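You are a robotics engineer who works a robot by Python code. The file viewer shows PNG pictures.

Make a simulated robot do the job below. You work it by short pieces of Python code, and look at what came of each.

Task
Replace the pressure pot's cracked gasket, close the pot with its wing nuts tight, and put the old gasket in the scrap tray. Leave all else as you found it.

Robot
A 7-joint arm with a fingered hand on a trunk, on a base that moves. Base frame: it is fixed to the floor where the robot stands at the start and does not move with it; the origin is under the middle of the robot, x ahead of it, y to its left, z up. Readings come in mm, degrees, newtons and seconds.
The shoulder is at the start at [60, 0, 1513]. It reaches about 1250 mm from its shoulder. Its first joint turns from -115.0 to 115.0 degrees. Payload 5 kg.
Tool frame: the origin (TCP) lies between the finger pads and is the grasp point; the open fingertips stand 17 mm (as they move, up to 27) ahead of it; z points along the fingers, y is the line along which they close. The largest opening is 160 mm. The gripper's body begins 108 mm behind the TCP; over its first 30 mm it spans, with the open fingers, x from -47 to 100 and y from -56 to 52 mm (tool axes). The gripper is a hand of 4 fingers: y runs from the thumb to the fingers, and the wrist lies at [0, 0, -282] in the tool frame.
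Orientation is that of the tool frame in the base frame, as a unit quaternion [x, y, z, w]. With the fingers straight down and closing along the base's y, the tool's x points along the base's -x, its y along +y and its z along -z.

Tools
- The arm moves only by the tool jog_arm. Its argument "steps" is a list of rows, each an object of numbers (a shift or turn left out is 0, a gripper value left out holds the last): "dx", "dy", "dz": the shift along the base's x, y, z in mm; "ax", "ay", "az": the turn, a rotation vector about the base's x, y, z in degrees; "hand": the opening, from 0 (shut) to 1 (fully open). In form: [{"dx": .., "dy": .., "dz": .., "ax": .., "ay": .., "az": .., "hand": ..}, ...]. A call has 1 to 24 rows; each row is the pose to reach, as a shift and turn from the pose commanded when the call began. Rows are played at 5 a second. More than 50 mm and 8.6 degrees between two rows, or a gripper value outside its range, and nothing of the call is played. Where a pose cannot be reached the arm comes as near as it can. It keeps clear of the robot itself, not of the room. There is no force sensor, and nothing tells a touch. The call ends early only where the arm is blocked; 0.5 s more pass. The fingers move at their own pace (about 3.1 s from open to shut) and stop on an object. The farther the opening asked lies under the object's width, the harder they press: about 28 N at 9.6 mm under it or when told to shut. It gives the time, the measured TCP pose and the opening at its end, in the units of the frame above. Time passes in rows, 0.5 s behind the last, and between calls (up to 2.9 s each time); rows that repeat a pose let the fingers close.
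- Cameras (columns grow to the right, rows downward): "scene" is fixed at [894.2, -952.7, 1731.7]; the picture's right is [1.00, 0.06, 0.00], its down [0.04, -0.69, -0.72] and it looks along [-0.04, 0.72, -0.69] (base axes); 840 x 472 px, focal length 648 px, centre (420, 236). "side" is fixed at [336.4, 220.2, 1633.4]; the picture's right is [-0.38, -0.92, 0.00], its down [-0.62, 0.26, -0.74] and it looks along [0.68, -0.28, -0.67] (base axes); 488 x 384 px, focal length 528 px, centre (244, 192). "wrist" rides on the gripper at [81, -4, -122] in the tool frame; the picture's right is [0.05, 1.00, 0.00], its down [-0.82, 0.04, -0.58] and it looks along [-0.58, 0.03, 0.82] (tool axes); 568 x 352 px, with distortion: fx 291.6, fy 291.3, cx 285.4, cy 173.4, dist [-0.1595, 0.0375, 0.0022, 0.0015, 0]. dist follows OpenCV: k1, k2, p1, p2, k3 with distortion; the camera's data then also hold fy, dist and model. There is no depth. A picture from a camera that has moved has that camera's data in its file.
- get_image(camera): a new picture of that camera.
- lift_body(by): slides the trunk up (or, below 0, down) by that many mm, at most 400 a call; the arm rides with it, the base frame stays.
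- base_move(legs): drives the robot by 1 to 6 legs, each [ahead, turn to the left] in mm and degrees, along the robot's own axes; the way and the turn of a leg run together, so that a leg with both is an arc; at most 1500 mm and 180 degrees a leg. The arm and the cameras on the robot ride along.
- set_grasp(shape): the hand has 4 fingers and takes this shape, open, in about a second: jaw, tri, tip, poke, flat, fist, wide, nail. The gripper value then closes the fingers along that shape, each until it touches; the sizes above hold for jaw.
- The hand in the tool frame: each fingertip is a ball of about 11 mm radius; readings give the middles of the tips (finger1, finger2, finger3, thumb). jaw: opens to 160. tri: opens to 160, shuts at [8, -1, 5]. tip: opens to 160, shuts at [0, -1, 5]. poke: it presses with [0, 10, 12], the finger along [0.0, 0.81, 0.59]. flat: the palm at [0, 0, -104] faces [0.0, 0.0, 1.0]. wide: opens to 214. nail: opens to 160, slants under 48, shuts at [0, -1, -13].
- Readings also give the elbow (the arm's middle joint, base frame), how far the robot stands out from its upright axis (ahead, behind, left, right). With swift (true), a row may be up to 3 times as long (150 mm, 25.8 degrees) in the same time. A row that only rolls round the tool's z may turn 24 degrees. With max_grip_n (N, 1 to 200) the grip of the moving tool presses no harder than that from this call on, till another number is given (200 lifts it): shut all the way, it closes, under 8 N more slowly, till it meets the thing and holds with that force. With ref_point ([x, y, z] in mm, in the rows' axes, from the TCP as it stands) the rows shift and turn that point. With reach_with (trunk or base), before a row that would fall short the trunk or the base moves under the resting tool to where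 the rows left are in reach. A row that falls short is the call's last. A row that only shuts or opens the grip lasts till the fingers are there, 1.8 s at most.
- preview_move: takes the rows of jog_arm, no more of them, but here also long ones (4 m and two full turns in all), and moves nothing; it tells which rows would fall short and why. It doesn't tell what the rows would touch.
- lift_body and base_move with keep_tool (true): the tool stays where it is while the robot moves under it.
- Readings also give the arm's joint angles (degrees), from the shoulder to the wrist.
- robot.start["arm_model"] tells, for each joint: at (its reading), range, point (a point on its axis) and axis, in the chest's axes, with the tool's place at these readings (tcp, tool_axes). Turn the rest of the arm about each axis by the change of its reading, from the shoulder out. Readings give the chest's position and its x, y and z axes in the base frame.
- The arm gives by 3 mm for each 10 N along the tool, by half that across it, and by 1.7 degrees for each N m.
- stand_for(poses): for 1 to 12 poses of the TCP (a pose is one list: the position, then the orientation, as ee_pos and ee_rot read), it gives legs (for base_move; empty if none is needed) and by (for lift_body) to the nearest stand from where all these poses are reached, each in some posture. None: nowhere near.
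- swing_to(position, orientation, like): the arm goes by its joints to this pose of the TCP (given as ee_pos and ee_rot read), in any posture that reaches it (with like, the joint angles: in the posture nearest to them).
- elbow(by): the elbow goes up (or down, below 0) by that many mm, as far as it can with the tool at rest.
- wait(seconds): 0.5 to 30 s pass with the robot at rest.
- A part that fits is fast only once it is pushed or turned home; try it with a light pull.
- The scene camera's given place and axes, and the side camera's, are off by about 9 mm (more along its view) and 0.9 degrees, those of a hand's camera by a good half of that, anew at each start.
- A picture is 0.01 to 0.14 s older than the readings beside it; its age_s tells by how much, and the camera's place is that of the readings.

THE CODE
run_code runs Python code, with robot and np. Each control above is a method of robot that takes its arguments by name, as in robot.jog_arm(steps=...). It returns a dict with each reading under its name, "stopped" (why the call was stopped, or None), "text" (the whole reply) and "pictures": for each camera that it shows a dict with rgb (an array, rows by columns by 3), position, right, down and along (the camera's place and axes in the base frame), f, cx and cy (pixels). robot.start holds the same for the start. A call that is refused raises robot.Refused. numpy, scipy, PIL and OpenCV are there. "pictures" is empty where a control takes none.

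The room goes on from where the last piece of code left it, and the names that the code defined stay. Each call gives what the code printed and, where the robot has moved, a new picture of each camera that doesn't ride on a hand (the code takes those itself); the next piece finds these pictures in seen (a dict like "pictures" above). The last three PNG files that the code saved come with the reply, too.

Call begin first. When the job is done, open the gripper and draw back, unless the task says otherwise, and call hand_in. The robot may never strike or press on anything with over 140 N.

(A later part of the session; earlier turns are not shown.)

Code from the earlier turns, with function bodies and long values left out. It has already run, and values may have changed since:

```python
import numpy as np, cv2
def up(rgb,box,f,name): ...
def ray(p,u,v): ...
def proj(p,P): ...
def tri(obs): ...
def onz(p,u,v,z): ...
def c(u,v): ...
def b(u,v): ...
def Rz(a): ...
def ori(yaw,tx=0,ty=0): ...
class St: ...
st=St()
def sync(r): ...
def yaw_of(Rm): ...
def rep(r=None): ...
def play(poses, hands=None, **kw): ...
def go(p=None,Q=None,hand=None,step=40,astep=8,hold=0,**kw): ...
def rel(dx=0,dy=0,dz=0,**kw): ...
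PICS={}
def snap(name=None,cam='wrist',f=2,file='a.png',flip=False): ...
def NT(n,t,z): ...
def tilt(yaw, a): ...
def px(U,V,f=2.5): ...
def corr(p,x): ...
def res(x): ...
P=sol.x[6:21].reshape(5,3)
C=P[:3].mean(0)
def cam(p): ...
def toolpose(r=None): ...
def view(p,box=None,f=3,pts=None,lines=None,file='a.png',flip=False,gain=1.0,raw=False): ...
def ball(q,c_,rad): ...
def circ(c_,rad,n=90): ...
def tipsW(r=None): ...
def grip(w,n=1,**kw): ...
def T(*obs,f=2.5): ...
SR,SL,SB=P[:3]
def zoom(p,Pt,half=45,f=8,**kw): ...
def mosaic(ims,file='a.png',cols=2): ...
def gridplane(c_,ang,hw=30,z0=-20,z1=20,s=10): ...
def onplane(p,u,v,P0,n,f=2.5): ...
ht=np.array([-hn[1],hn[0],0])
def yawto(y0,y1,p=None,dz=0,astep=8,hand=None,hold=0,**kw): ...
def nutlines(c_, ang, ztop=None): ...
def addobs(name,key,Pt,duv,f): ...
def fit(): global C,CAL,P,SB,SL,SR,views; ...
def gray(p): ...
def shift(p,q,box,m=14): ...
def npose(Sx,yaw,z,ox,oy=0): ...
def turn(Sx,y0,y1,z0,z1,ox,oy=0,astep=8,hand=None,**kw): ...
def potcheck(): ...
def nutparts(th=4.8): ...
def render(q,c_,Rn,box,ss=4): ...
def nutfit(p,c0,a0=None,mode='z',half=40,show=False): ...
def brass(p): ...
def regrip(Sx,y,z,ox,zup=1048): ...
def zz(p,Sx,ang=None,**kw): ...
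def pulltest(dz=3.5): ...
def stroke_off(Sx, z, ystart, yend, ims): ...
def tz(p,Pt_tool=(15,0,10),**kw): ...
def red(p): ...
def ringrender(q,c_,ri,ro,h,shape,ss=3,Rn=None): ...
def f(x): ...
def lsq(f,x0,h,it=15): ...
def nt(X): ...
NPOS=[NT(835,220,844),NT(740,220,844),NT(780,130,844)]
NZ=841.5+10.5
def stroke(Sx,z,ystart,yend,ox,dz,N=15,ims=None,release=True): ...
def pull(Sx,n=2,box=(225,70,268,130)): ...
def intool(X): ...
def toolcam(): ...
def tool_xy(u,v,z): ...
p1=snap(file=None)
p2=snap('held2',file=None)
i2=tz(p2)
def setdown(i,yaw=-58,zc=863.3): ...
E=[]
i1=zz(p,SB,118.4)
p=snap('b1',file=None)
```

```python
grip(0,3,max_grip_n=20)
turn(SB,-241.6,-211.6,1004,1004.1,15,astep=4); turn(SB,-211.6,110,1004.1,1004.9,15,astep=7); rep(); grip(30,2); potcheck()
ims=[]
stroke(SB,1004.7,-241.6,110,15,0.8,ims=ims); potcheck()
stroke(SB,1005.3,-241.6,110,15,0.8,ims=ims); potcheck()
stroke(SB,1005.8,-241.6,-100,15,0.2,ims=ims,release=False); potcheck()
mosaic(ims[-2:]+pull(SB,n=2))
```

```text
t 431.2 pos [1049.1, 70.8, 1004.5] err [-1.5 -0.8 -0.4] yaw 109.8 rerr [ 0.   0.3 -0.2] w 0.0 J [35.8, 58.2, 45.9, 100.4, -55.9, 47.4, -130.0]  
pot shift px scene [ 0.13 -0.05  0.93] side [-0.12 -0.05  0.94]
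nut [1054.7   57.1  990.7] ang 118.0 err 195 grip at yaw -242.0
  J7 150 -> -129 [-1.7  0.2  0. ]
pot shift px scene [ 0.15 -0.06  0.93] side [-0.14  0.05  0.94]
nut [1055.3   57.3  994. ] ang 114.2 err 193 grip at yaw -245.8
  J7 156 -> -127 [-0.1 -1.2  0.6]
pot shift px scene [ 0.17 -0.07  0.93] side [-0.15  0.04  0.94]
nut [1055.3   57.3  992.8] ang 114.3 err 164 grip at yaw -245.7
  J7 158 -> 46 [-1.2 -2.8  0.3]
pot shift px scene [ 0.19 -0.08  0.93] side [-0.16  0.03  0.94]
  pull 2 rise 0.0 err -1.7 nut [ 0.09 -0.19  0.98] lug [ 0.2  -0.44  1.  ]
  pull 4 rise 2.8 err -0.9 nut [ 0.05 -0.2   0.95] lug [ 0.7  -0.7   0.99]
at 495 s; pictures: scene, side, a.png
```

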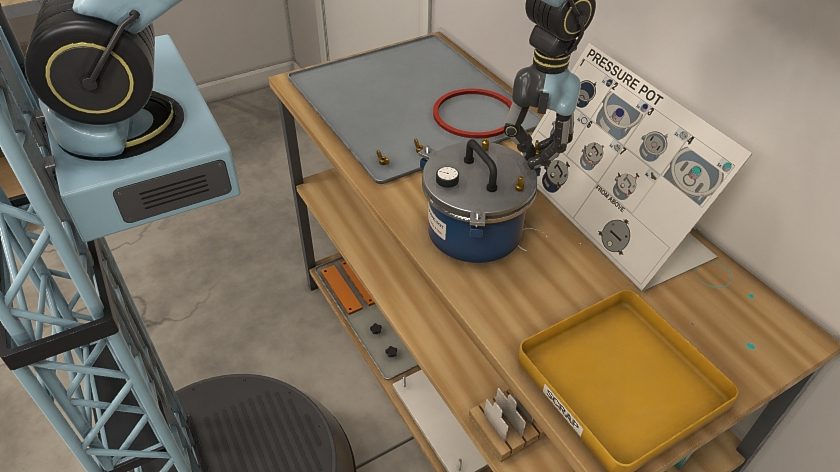

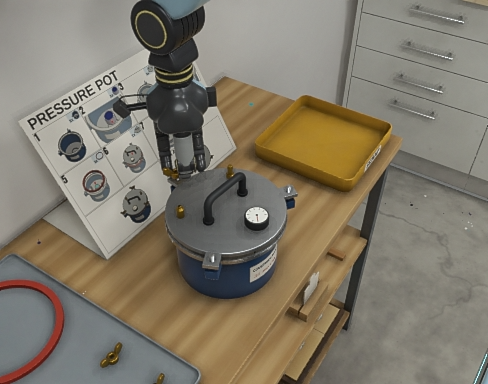

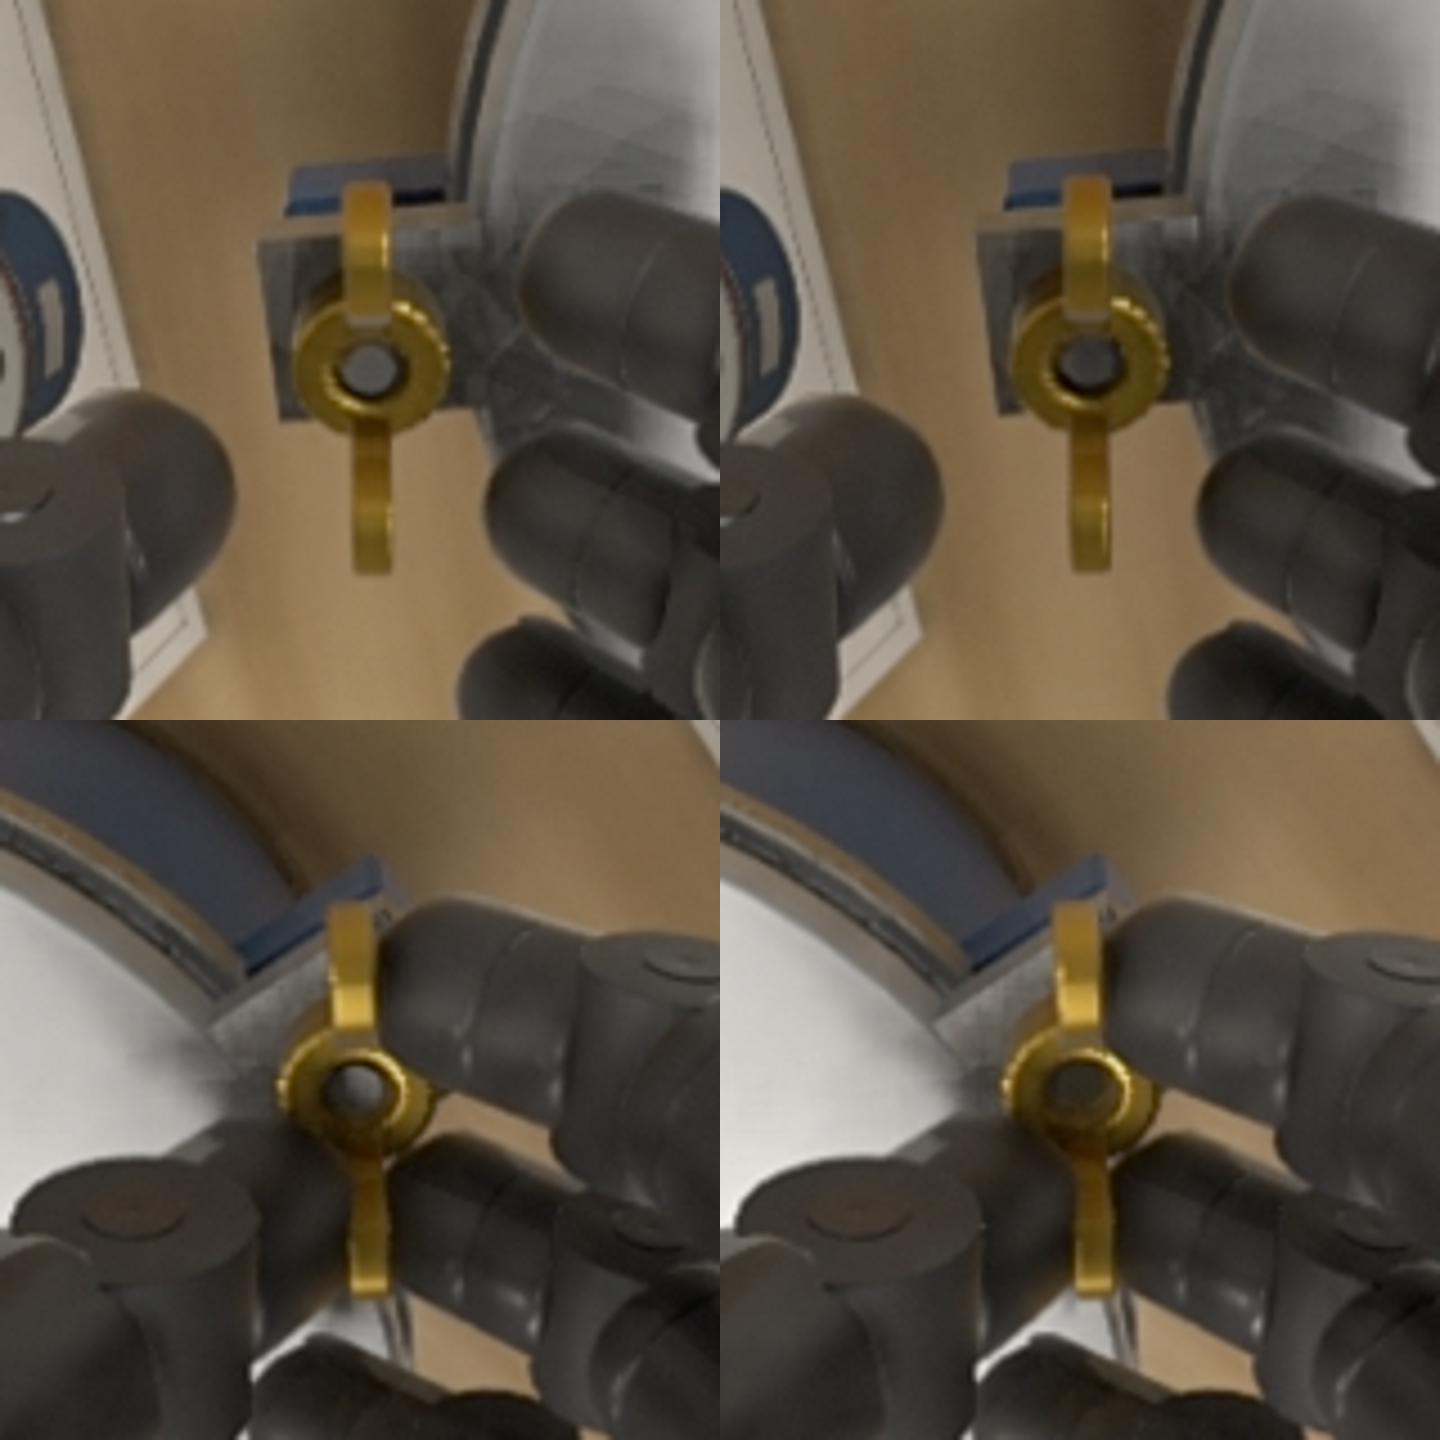

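```python
p0_=snap(file=None)
rel(dz=4,step=2,hold=2); rep(); p1=snap(file=None); print(shift(p0_,p1,(272,90,300,140))); i1=tz(p1)
if st.r['ee_pos'][2]-st.p[2]>-2.5:
    rel(dz=8,step=2); rel(dz=20,step=8,hold=1); rep()
p2=snap('held3',file=None); print(shift(p0_,p2,(272,90,300,140))); mosaic([i1,tz(p2)])
```

```text
t 495.7 pos [1052.7, 42.4, 1014.6] err [-0.4 -0.3  0.6] yaw -100.4 rerr [-0.1  0.2 -0.4] w 0.2 J [12.7, 45.8, 9.2, 102.3, -12.3, 32.9, 46.4]  
[-0.08 -0.16  0.96]
t 498.0 pos [1052.6, 41.8, 1041.6] err [-0.5 -0.9 -0.4] yaw -100.4 rerr [-0.1  0.2 -0.4] w 0.2 J [13.1, 43.3, 9.7, 102.5, -11.5, 35.2, 45.8]  
[ 0.72 -0.03  0.62]
at 498 s; pictures: scene, side, a.png
```

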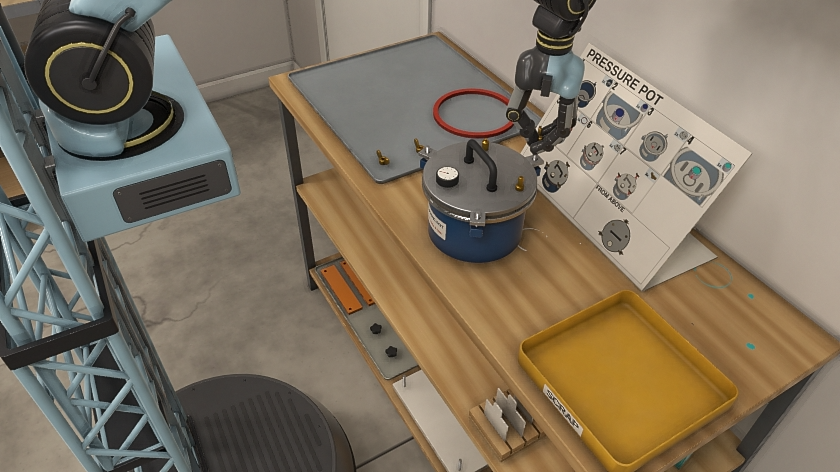

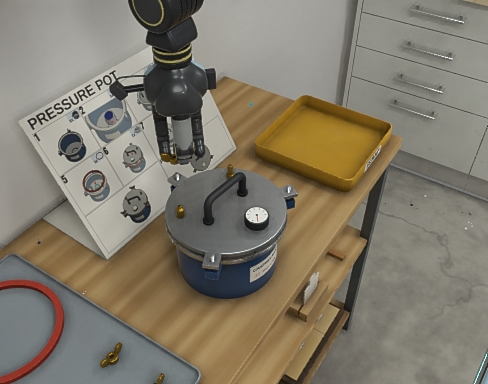

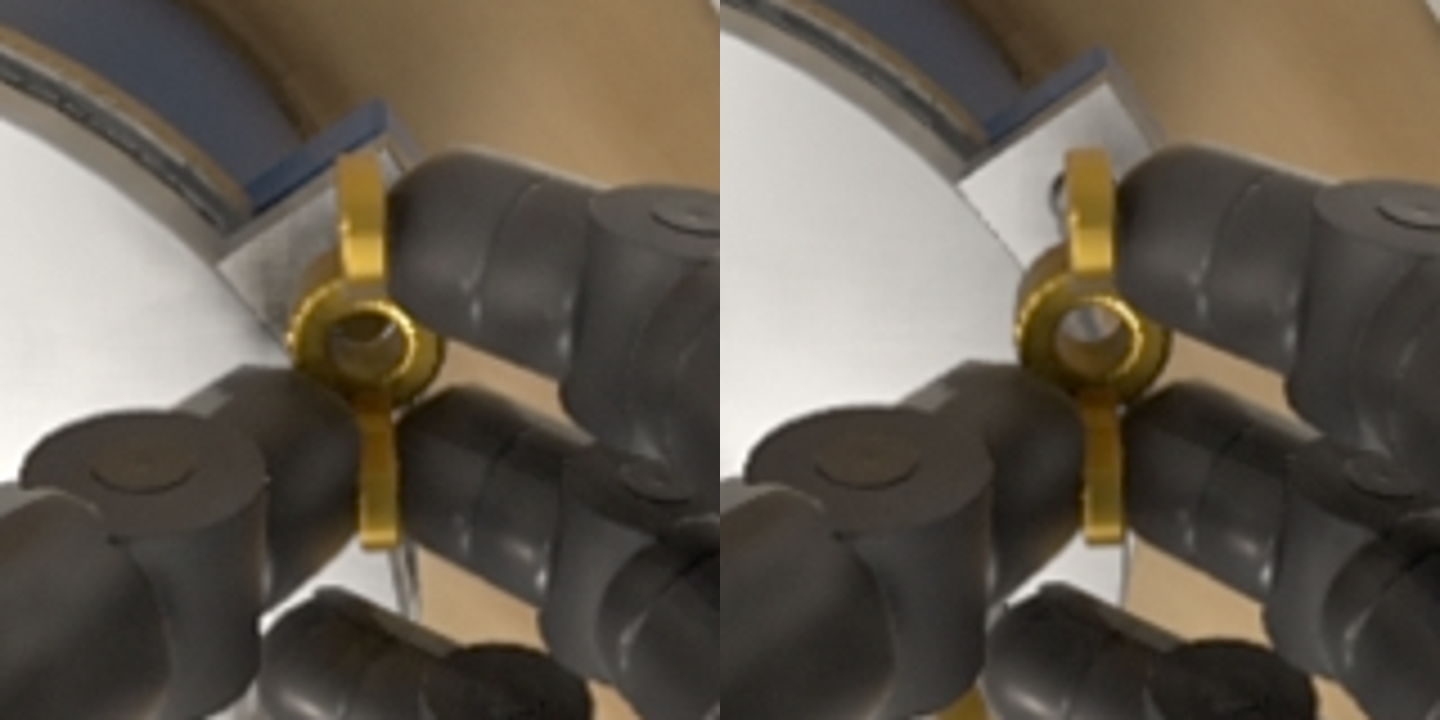

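```python
setdown(2,zc=863.3)
go([st.p[0],st.p[1],1085])
go([*SL[:2],1085],ori(-58)); go(*npose(SL,-30,1030,-10),hold=1); st.yaw=-30; p1=snap('studL',file=None); rep()
go(*npose(SL,-30,1085,-10)); go(*npose(SR,88,1085,-10)); go(*npose(SR,88,1030,-10),hold=1); st.yaw=88; p2=snap('studR',file=None); rep()
mosaic([zoom(p1,SL,half=30,f=12,file=None,gain=1.3,lines=[circ(SL,4)]),zoom(p2,SR,half=30,f=12,file=None,gain=1.3,lines=[circ(SR,4)])],'b.png')
```

```text
t 505.1 pos [739.2, 285.1, 869.1] err [-0.8 -1.  -0.9] yaw -58.4 rerr [-0.  -0.3 -0.4] w 0.2 J [-22.6, 57.0, 9.1, 107.4, -26.3, 17.6, 53.2]  
866 [ 0.3 -0.1 -0.5] nut [0.01 0.02 0.99]
864.3 [ 0.2 -0.   0.2] nut [-0.19  0.13  0.98]
862.8 [-0.1  0.9  1.1] nut [-0.46  0.32  0.97]
[732.5 300.4 852. ] 126.32053137020988 175.87151409720695
t 516.3 pos [838.8, 67.7, 1029.5] err [-1.7 -1.  -0.5] yaw -30.0 rerr [ 0.1  0.2 -0. ] w 28.2 J [10.9, 35.7, 21.7, 127.5, -34.1, 22.5, 11.1]  
t 521.6 pos [944.6, -127.8, 1031.0] err [-1.8  0.1  1. ] yaw 87.9 rerr [-0.1 -0.1 -0.1] w 28.2 J [57.9, 46.2, 48.5, 126.8, -63.6, 37.2, -107.8]
at 522 s; pictures: scene, side, a.png, b.png
```

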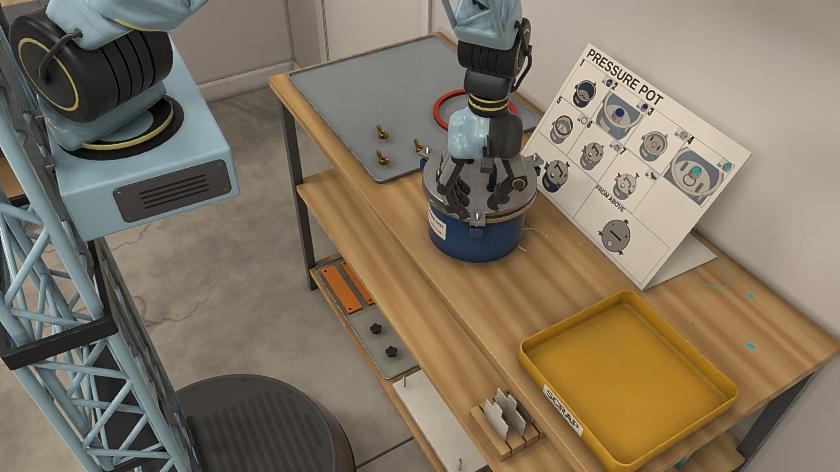

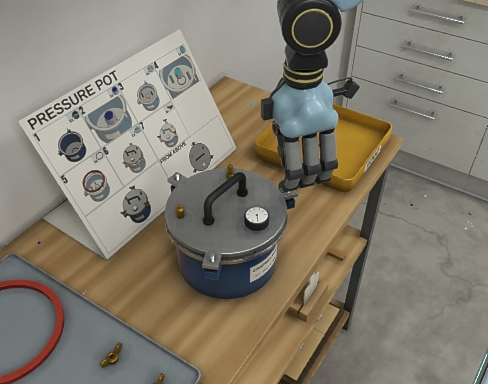

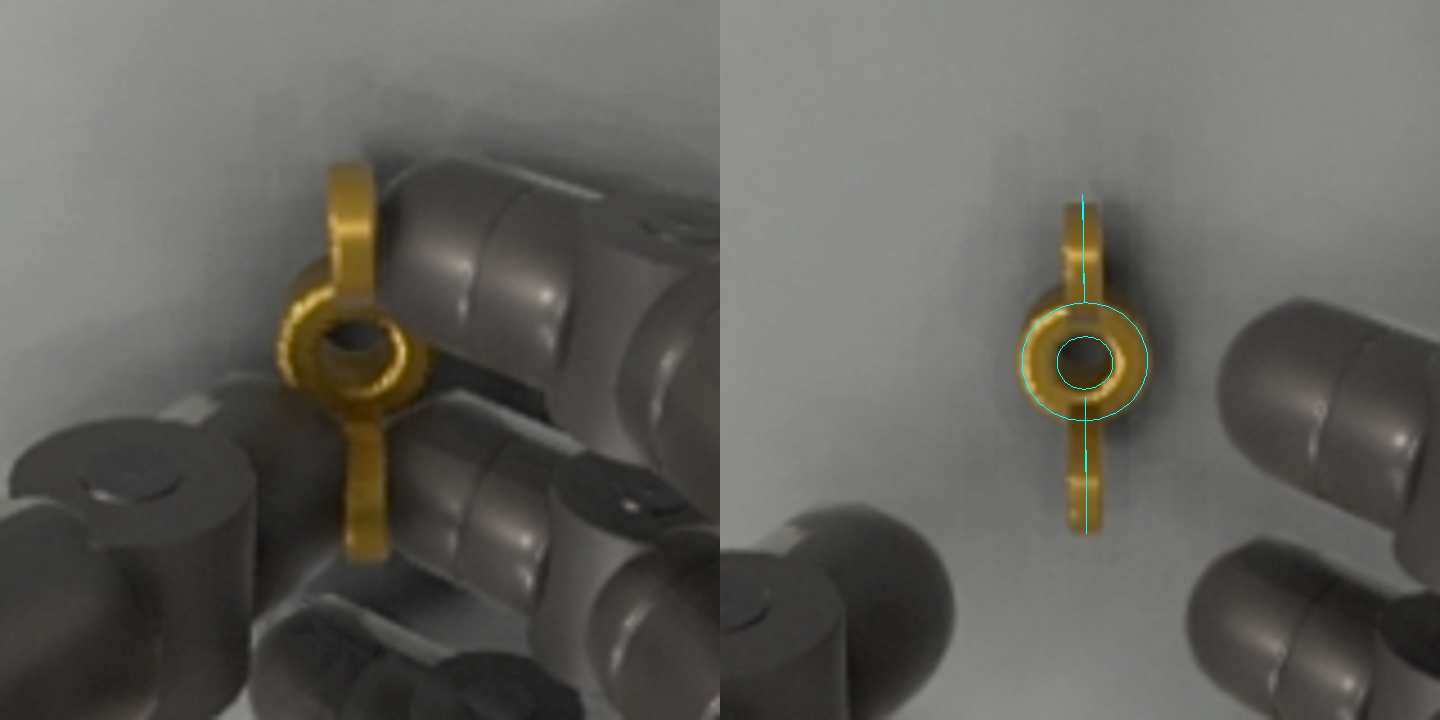

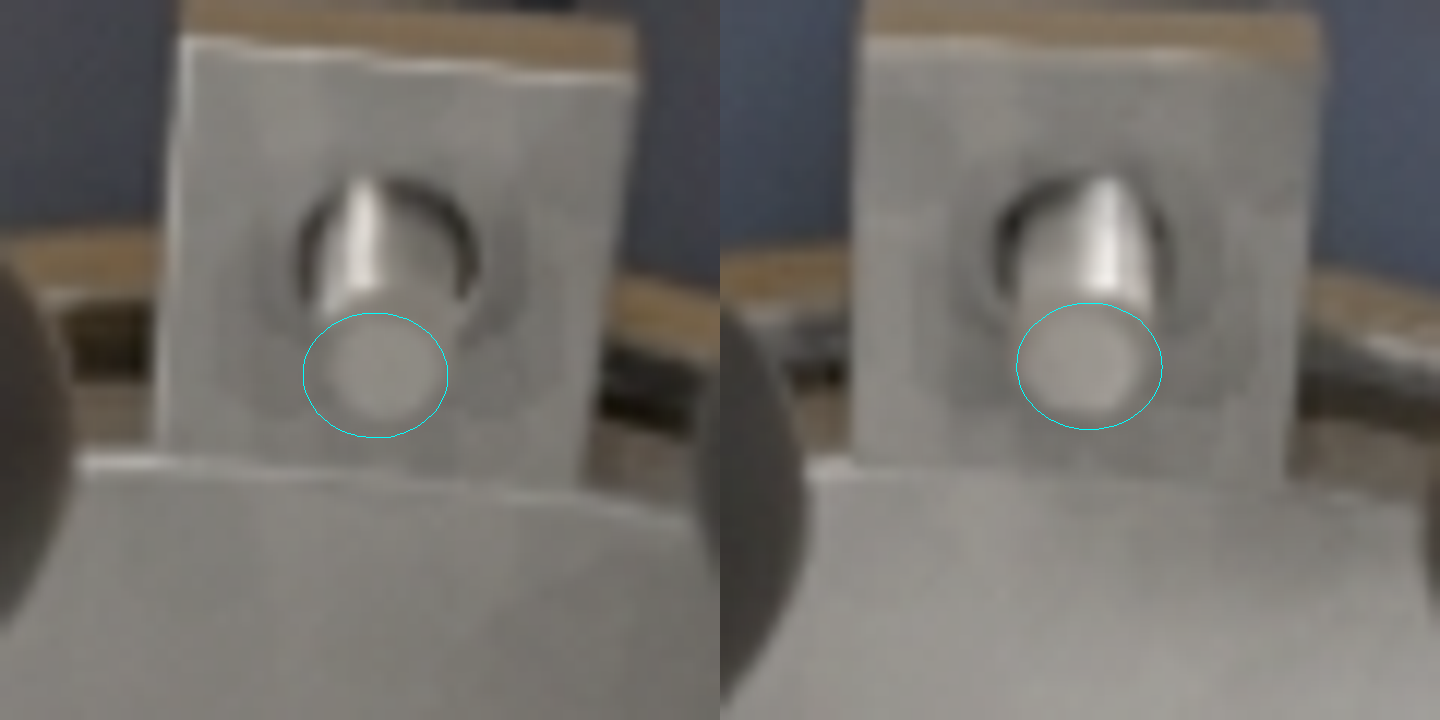

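```python
go([st.p[0],st.p[1],1090]); go([C[0],C[1],1090],ori(15)); go([C[0],C[1],1090],ori(-61.6)); st.yaw=-61.6
st.r=robot.elbow(by=200); print(st.r['elbow']); grip(50)
E=[]
for z in (1080,1070,1060,1050):
    go([C[0],C[1],z],hold=1); E.append(np.array(st.r['ee_pos'])-st.p)
print(np.round(E,1),np.mean(E,0)); rep()
def snapc(name=None,**kw):
    # wrist picture with the camera placed by the commanded pose (less noisy than one reading)
    p=snap(name,file=None); p0,Q=toolpose()
    p['cmd']=(st.p.copy(),st.R); p['meas']=(p0,Q)
    d=st.R*Q.inv(); p['position']=st.p+d.apply(p['position']-p0)
    for k in ('right','down','along'): p[k]=d.apply(p[k])
    return p
snapc('lid50')
go([C[0],C[1],1034.5],step=8,hold=2); rep(); p=snapc('lidopen')
view(p,f=2.5,gain=1.4,lines=[np.array([[*C[:2],1028.2]+ht*k for k in (-45,45)]),circ([*C[:2],981.2],104)]+[ball(cam(p),t,r_) for t,r_ in zip(tipsW(),(11,11,11,13))],pts=[P[3],P[4],SR,SB,SL])
```

```text
[729.8, -155.0, 1748.2]
[[-0.6 -1.2 -0.3]
 [-0.5 -1.4 -0.5]
 [-0.1  0.   0.7]
 [-1.3 -0.3  0.8]] [-0.57597442 -0.70926145  0.175     ]
t 532.3 pos [949.3, 0.8, 1050.8] err [-1.3 -0.3  0.8] yaw -61.8 rerr [ 0.2  0.  -0.2] w 49.5 J [12.5, 35.1, 9.1, 119.7, -11.7, 26.1, 9.2]  
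t 533.1 pos [950.8, 1.2, 1033.6] err [ 0.2  0.1 -0.9] yaw -61.8 rerr [ 0.1  0.1 -0.2] w 49.5 J [12.1, 36.6, 8.5, 119.6, -12.1, 24.6, 9.5]
at 533 s; pictures: scene, side, a.png
```

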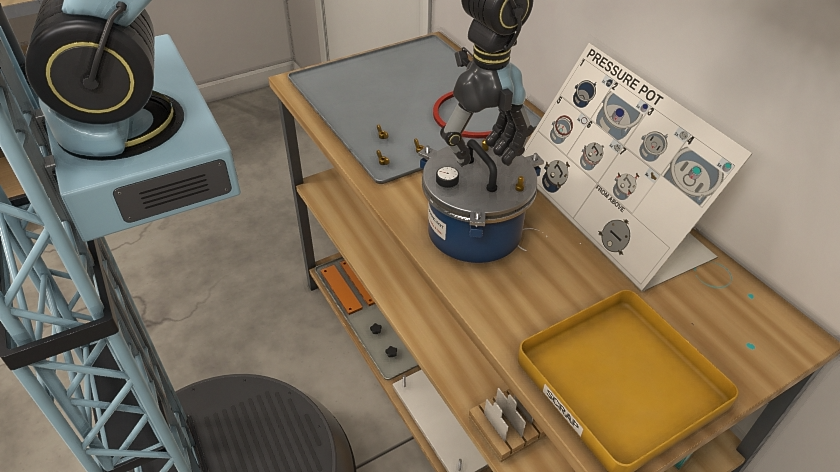

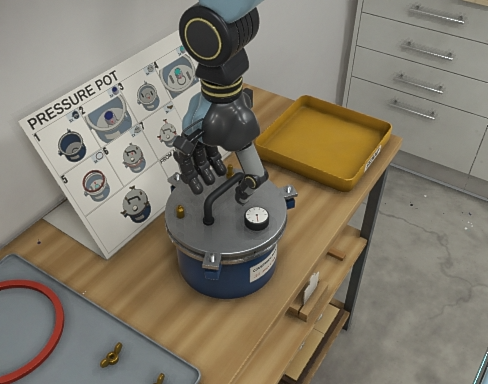

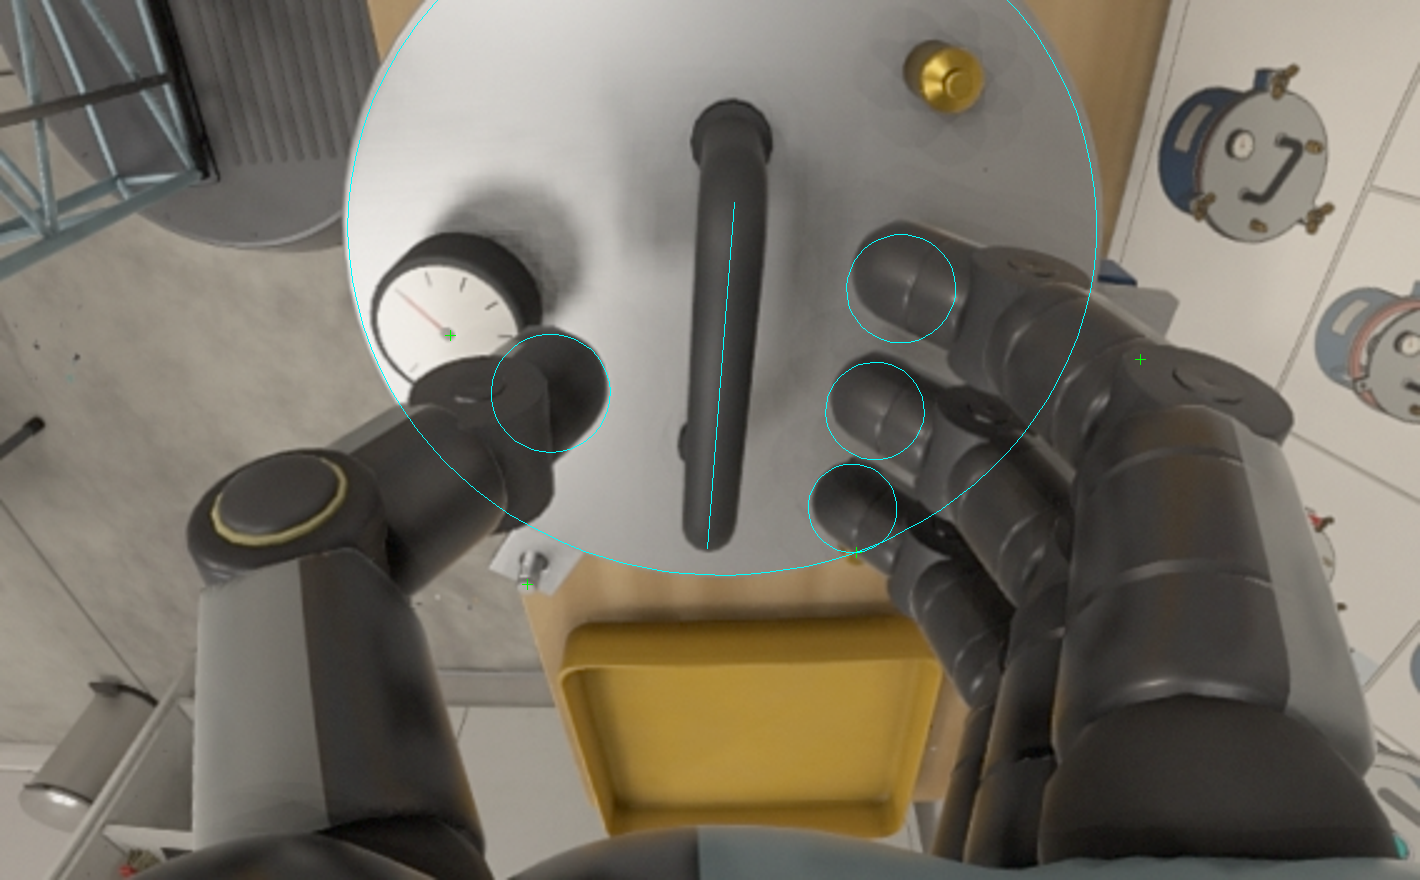

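```python
grip(0,3,max_grip_n=200); robot.wait(seconds=0.5); rep(); print(st.r['fingertips'])
pA=snapc('lidgrip'); snap('lidgrip_scene',cam='scene',file=None); snap('lidgrip_side',cam='side',file=None)
rel(dz=10,step=2,hold=2); rep(); pB=snapc('lid10'); potcheck()
mosaic([view(pA,f=2,gain=1.3,file=None),view(pB,f=2,gain=1.3,file=None)],cols=1)
```

```text
t 535.7 pos [951.1, 2.1, 1033.6] err [ 0.5  1.  -0.9] yaw -61.8 rerr [ 0.1 -0.1 -0.2] w 8.9 J [12.1, 36.7, 8.5, 119.6, -12.1, 24.4, 9.5]  
[[29.3, 12.6, 7.3], [-0.8, 12.3, 6.1], [-30.2, 12.8, 6.0], [0.2, -18.4, 4.3]]
t 538.0 pos [950.5, 2.2, 1045.0] err [-0.1  1.1  0.5] yaw -61.8 rerr [ 0.2  0.  -0.2] w 8.3 J [12.3, 35.6, 8.8, 119.7, -11.7, 25.5, 9.3]  
pot shift px scene [ 0.03 -0.23  0.84] side [-0.16  0.05  0.94]
at 538 s; pictures: scene, side, a.png
```

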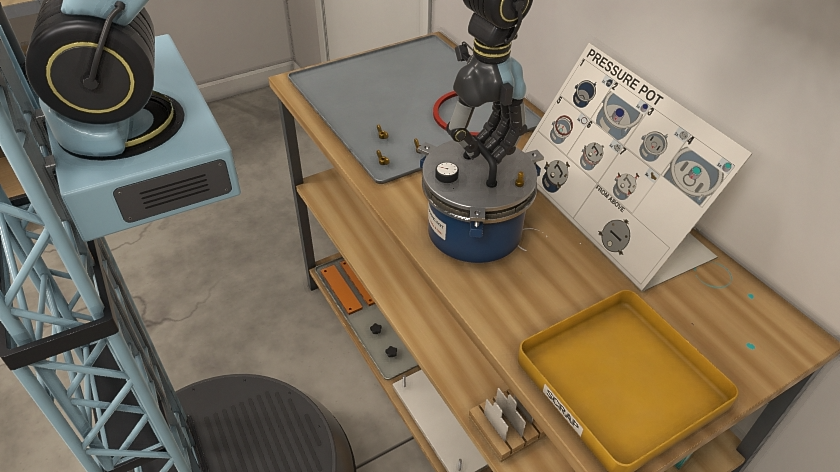

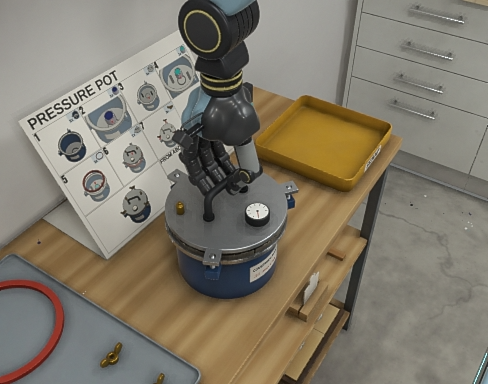

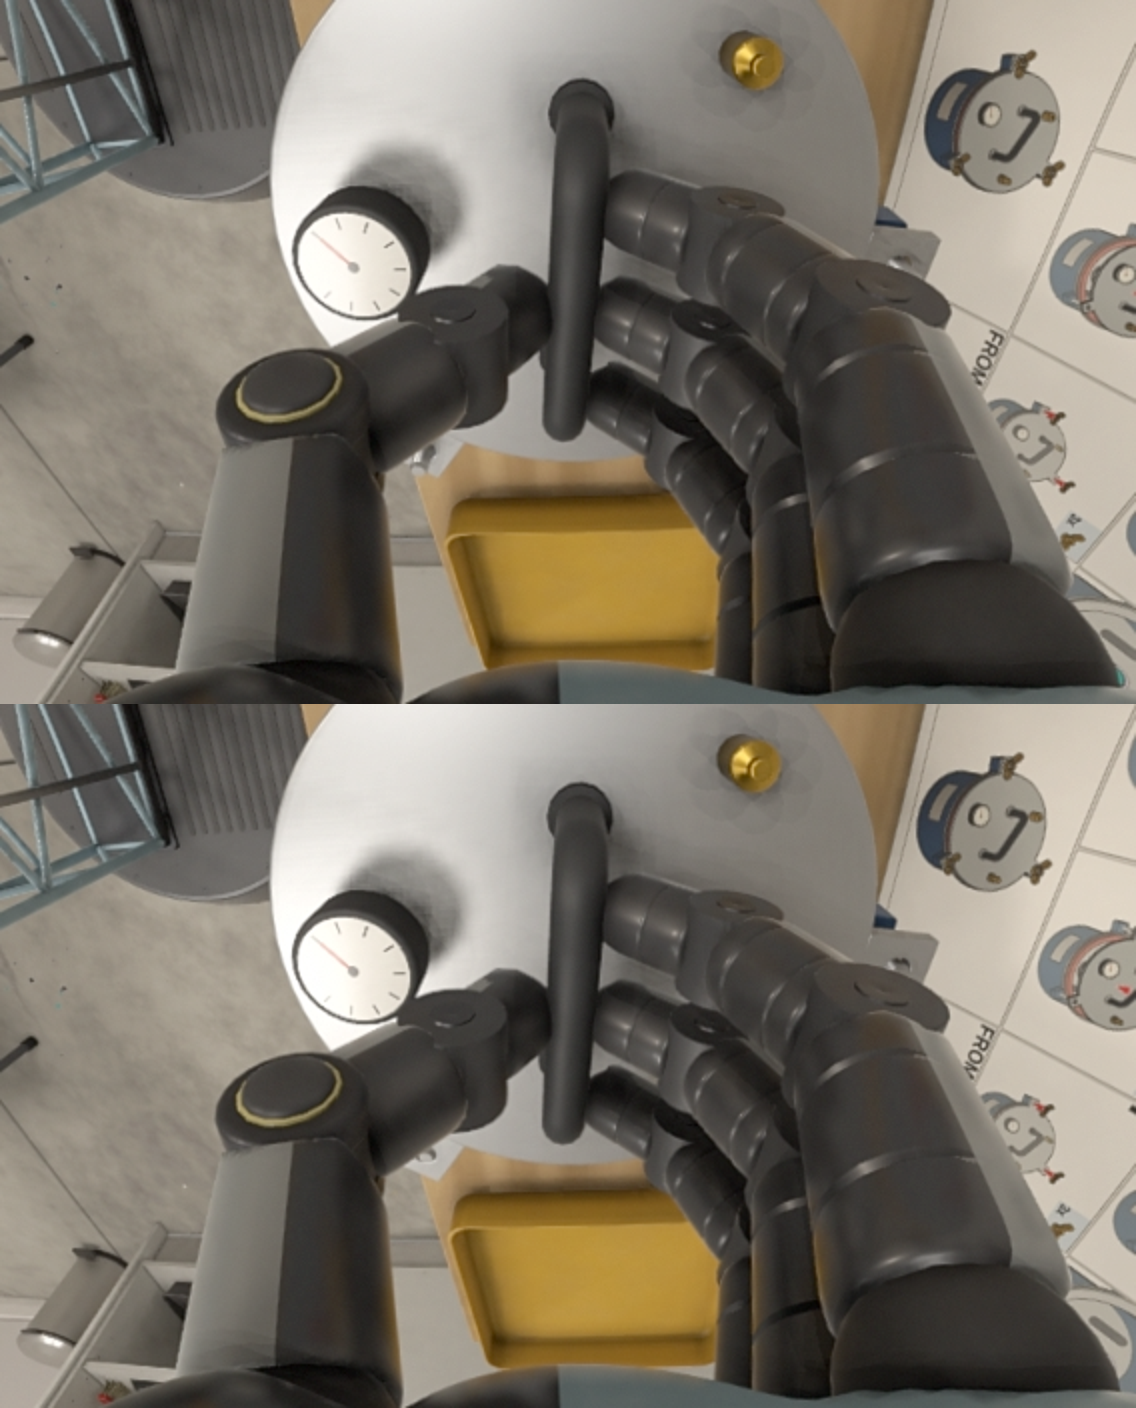

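```python
rel(dz=12,step=2,hold=2); rep(); pC=snapc('lid22'); snap('lid22_scene',cam='scene',file=None); snap('lid22_side',cam='side',file=None)
rel(dz=70,step=10,hold=2); rep(); pD=snapc('lid92'); potcheck()
for nm,bx in dict(gauge=(150,105,205,155),valve=(360,12,395,48),post=(270,35,310,70)).items():
    print(nm,shift(pA,pB,bx),shift(pA,pC,bx),shift(pA,pD,bx))
a=snap(cam='scene',file=None); b_=snap(cam='side',file=None)
mosaic([view(a,(400,90,560,270),5,file=None),view(b_,(150,120,310,300),5,file=None)])
```

```text
t 539.7 pos [949.6, 1.7, 1056.6] err [-1.   0.6  0.1] yaw -61.8 rerr [ 0.2  0.  -0.2] w 8.3 J [12.5, 34.4, 9.2, 119.7, -11.4, 26.7, 9.0]  
t 541.6 pos [950.4, 1.3, 1126.0] err [-0.2  0.2 -0.5] yaw -61.8 rerr [ 0.2  0.  -0.2] w 8.3 J [14.3, 27.4, 11.2, 119.2, -9.0, 34.1, 6.8]  
pot shift px scene [ 0.16 -0.02  0.85] side [-0.17  0.08  0.91]
gauge [-0.18  0.    1.  ] [ 0.41 -0.42  0.99] [ 0.73 -0.62  0.99]
valve [-1.21 -0.42  0.99] [-0.63 -0.25  0.97] [-0.43 -0.25  0.98]
post [-0.75 -0.14  1.  ] [-0.12 -0.11  1.  ] [ 0.09 -0.13  1.  ]
at 542 s; pictures: scene, side, a.png
```

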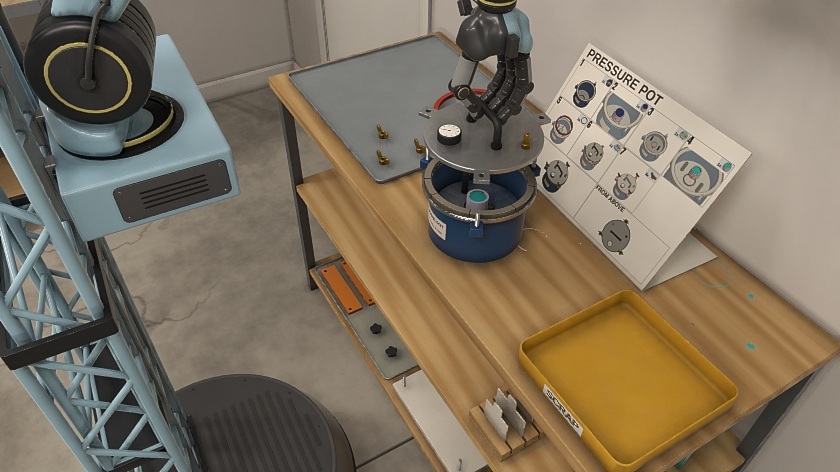

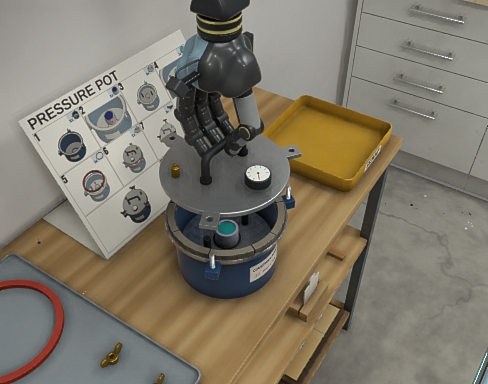

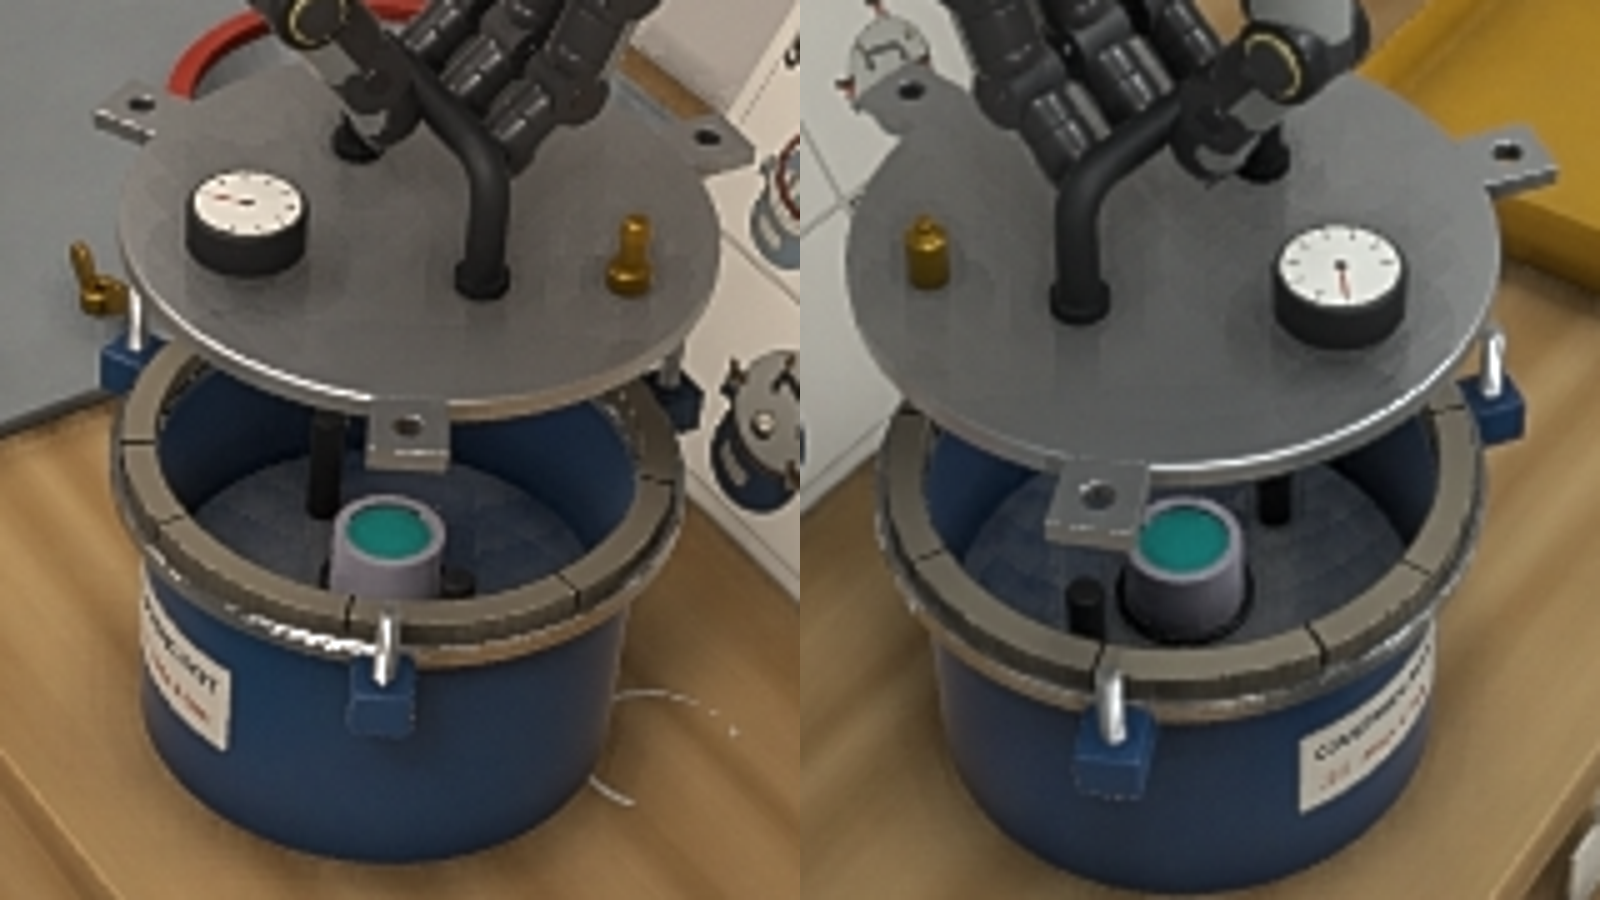

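```python
LP=NT(825,-70,0)
go([LP[0],LP[1],1126],step=20); go([LP[0],LP[1],930],step=20); go([LP[0],LP[1],910],step=6,hold=2); rep()
ref=snapc('lid910'); prev=ref
for nm,bx in dict(gauge=(150,105,205,155),valve=(360,12,395,48),post=(270,35,310,70)).items(): print(nm,shift(pD,ref,bx))
view(ref,f=2,gain=1.3)
```

```text
t 552.9 pos [665.6, 493.2, 910.6] err [0.3 0.5 0.6] yaw -61.8 rerr [ 0.   0.  -0.2] w 7.7 J [-37.0, 62.8, 8.2, 80.7, -12.0, 37.3, 54.0]  
gauge [ 0.16 -0.48  0.98]
valve [-0.22  0.48  0.79]
post [ 0.24 -0.68  0.99]
at 553 s; pictures: scene, side, a.png
```

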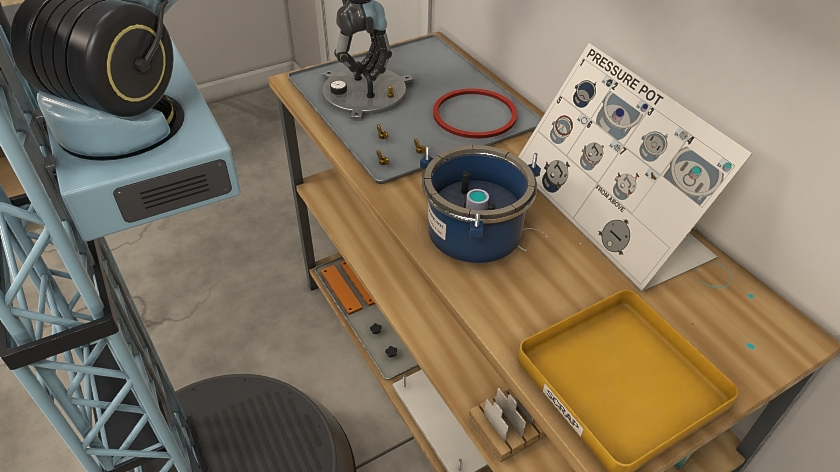

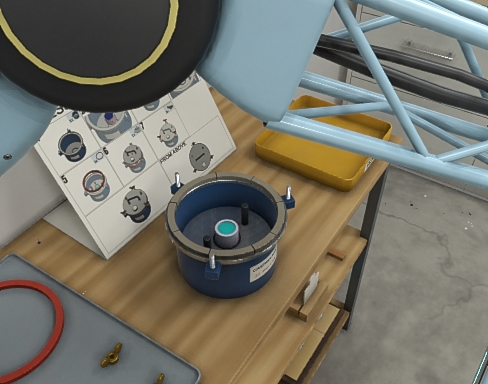

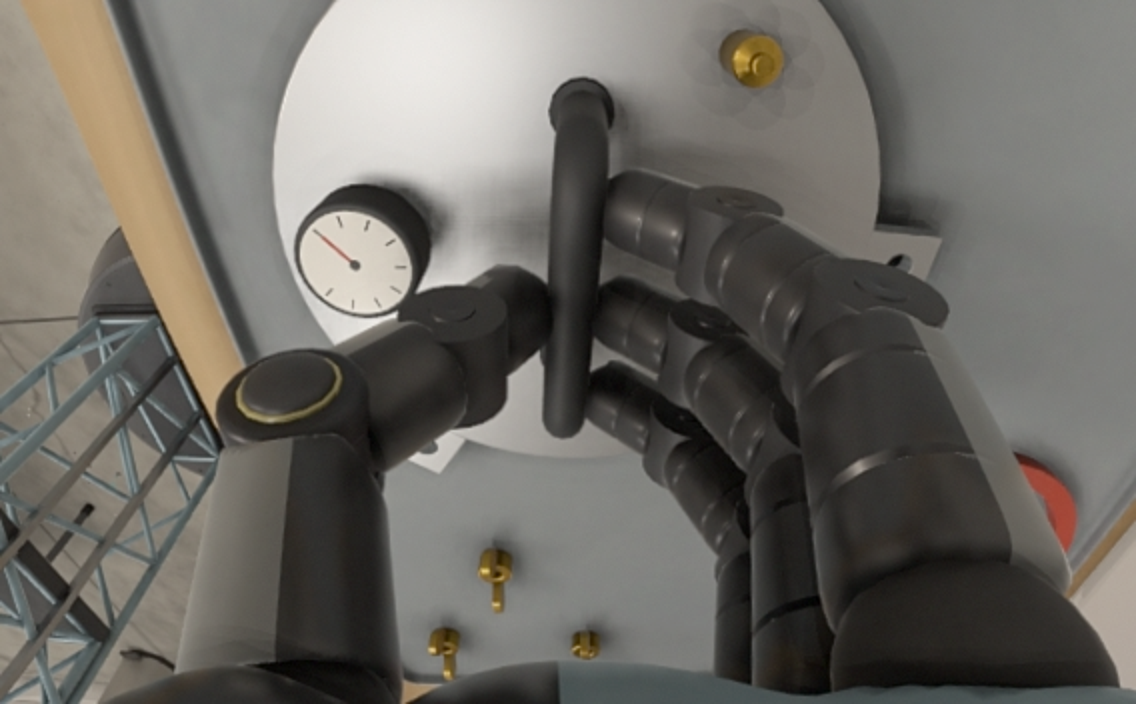

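```python
for z in (907,905,903,901,899,897):
    go([LP[0],LP[1],z],hold=2); p=snapc(); sn=shift(prev,p,(235,268,262,308),m=6); sg=shift(ref,p,(150,105,205,155)); prev=p
    print(z,(np.array(st.r['ee_pos'])-st.p).round(1),'bg',sn,'gauge',sg)
    if sn[1]<0.9: break
```

```text
907 [-1.1  0.6 -1.8] bg [-0.54  2.09  0.99] gauge [-0.22  0.12  1.  ]
905 [-0.1 -0.1 -0.4] bg [-0.    1.83  0.99] gauge [-0.29  0.38  0.99]
903 [-0.1  0.3  1.4] bg [-0.26  0.36  0.99] gauge [-0.48  0.4   0.99]
at 555 s; pictures: scene, side
```

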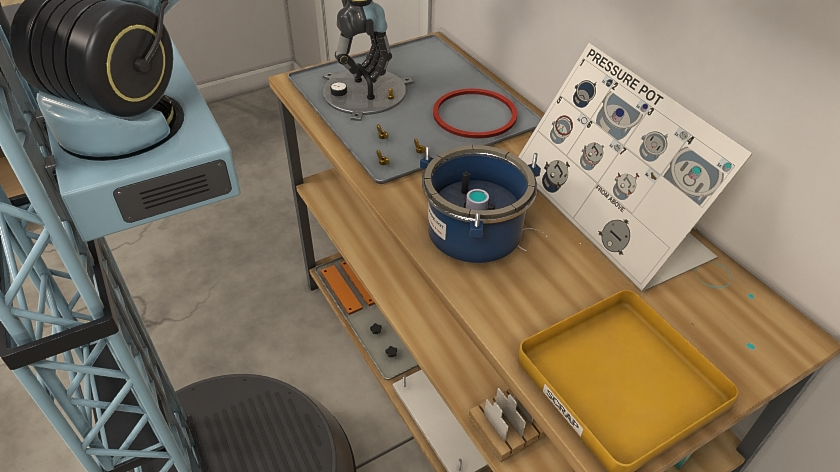

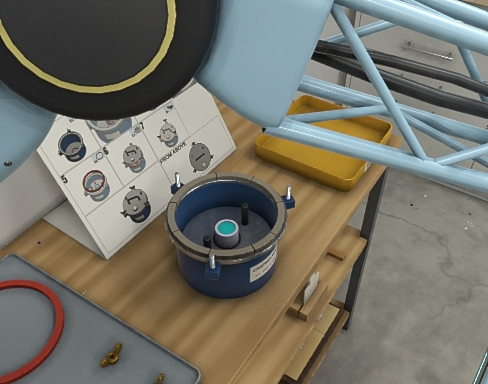

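```python
grip(20,2); grip(50,2); snapc('lid_on_mat'); rep()
go([LP[0],LP[1],960],step=15); go([LP[0],LP[1],1080]); grip(160)
go([C[0]-30,C[1]+55,1070],ori(-61.6),hold=1); rep(); p=snapc('o1'); view(p,f=2.5,gain=1.3,file='a.png')
go([C[0]-50,C[1]-30,1070],ori(28.4),hold=1); rep(); p=snapc('o2'); view(p,f=2.5,gain=1.3,file='b.png')
go([C[0]+30,C[1]-55,1070],ori(118.4),hold=1); rep(); p=snapc('o3'); view(p,f=2.5,gain=1.3,file='c.png'); st.yaw=118.4
```

```text
t 557.6 pos [664.1, 493.1, 901.3] err [-1.2  0.4 -1.7] yaw -61.8 rerr [ 0.2  0.  -0.2] w 49.7 J [-37.1, 63.5, 8.1, 80.3, -12.0, 37.1, 54.0]  
t 566.1 pos [920.1, 55.1, 1070.9] err [-0.5 -1.   0.9] yaw -61.8 rerr [ 0.2  0.  -0.2] w 159.8 J [7.7, 33.1, 10.9, 119.5, -12.4, 28.5, 16.0]  
t 569.0 pos [901.1, -28.7, 1069.8] err [ 0.5  0.2 -0.2] yaw 28.5 rerr [ 0.1 -0.1  0.1] w 159.8 J [33.5, 33.3, 32.9, 128.0, -38.5, 28.4, -56.8]  
t 571.9 pos [978.4, -52.2, 1068.5] err [-2.2  1.7 -1.5] yaw 118.0 rerr [-0.3  0.  -0.4] w 159.8 J [52.7, 47.1, 53.0, 118.9, -56.8, 44.6, -139.2]
at 572 s; pictures: scene, side, a.png, b.png, c.png
```

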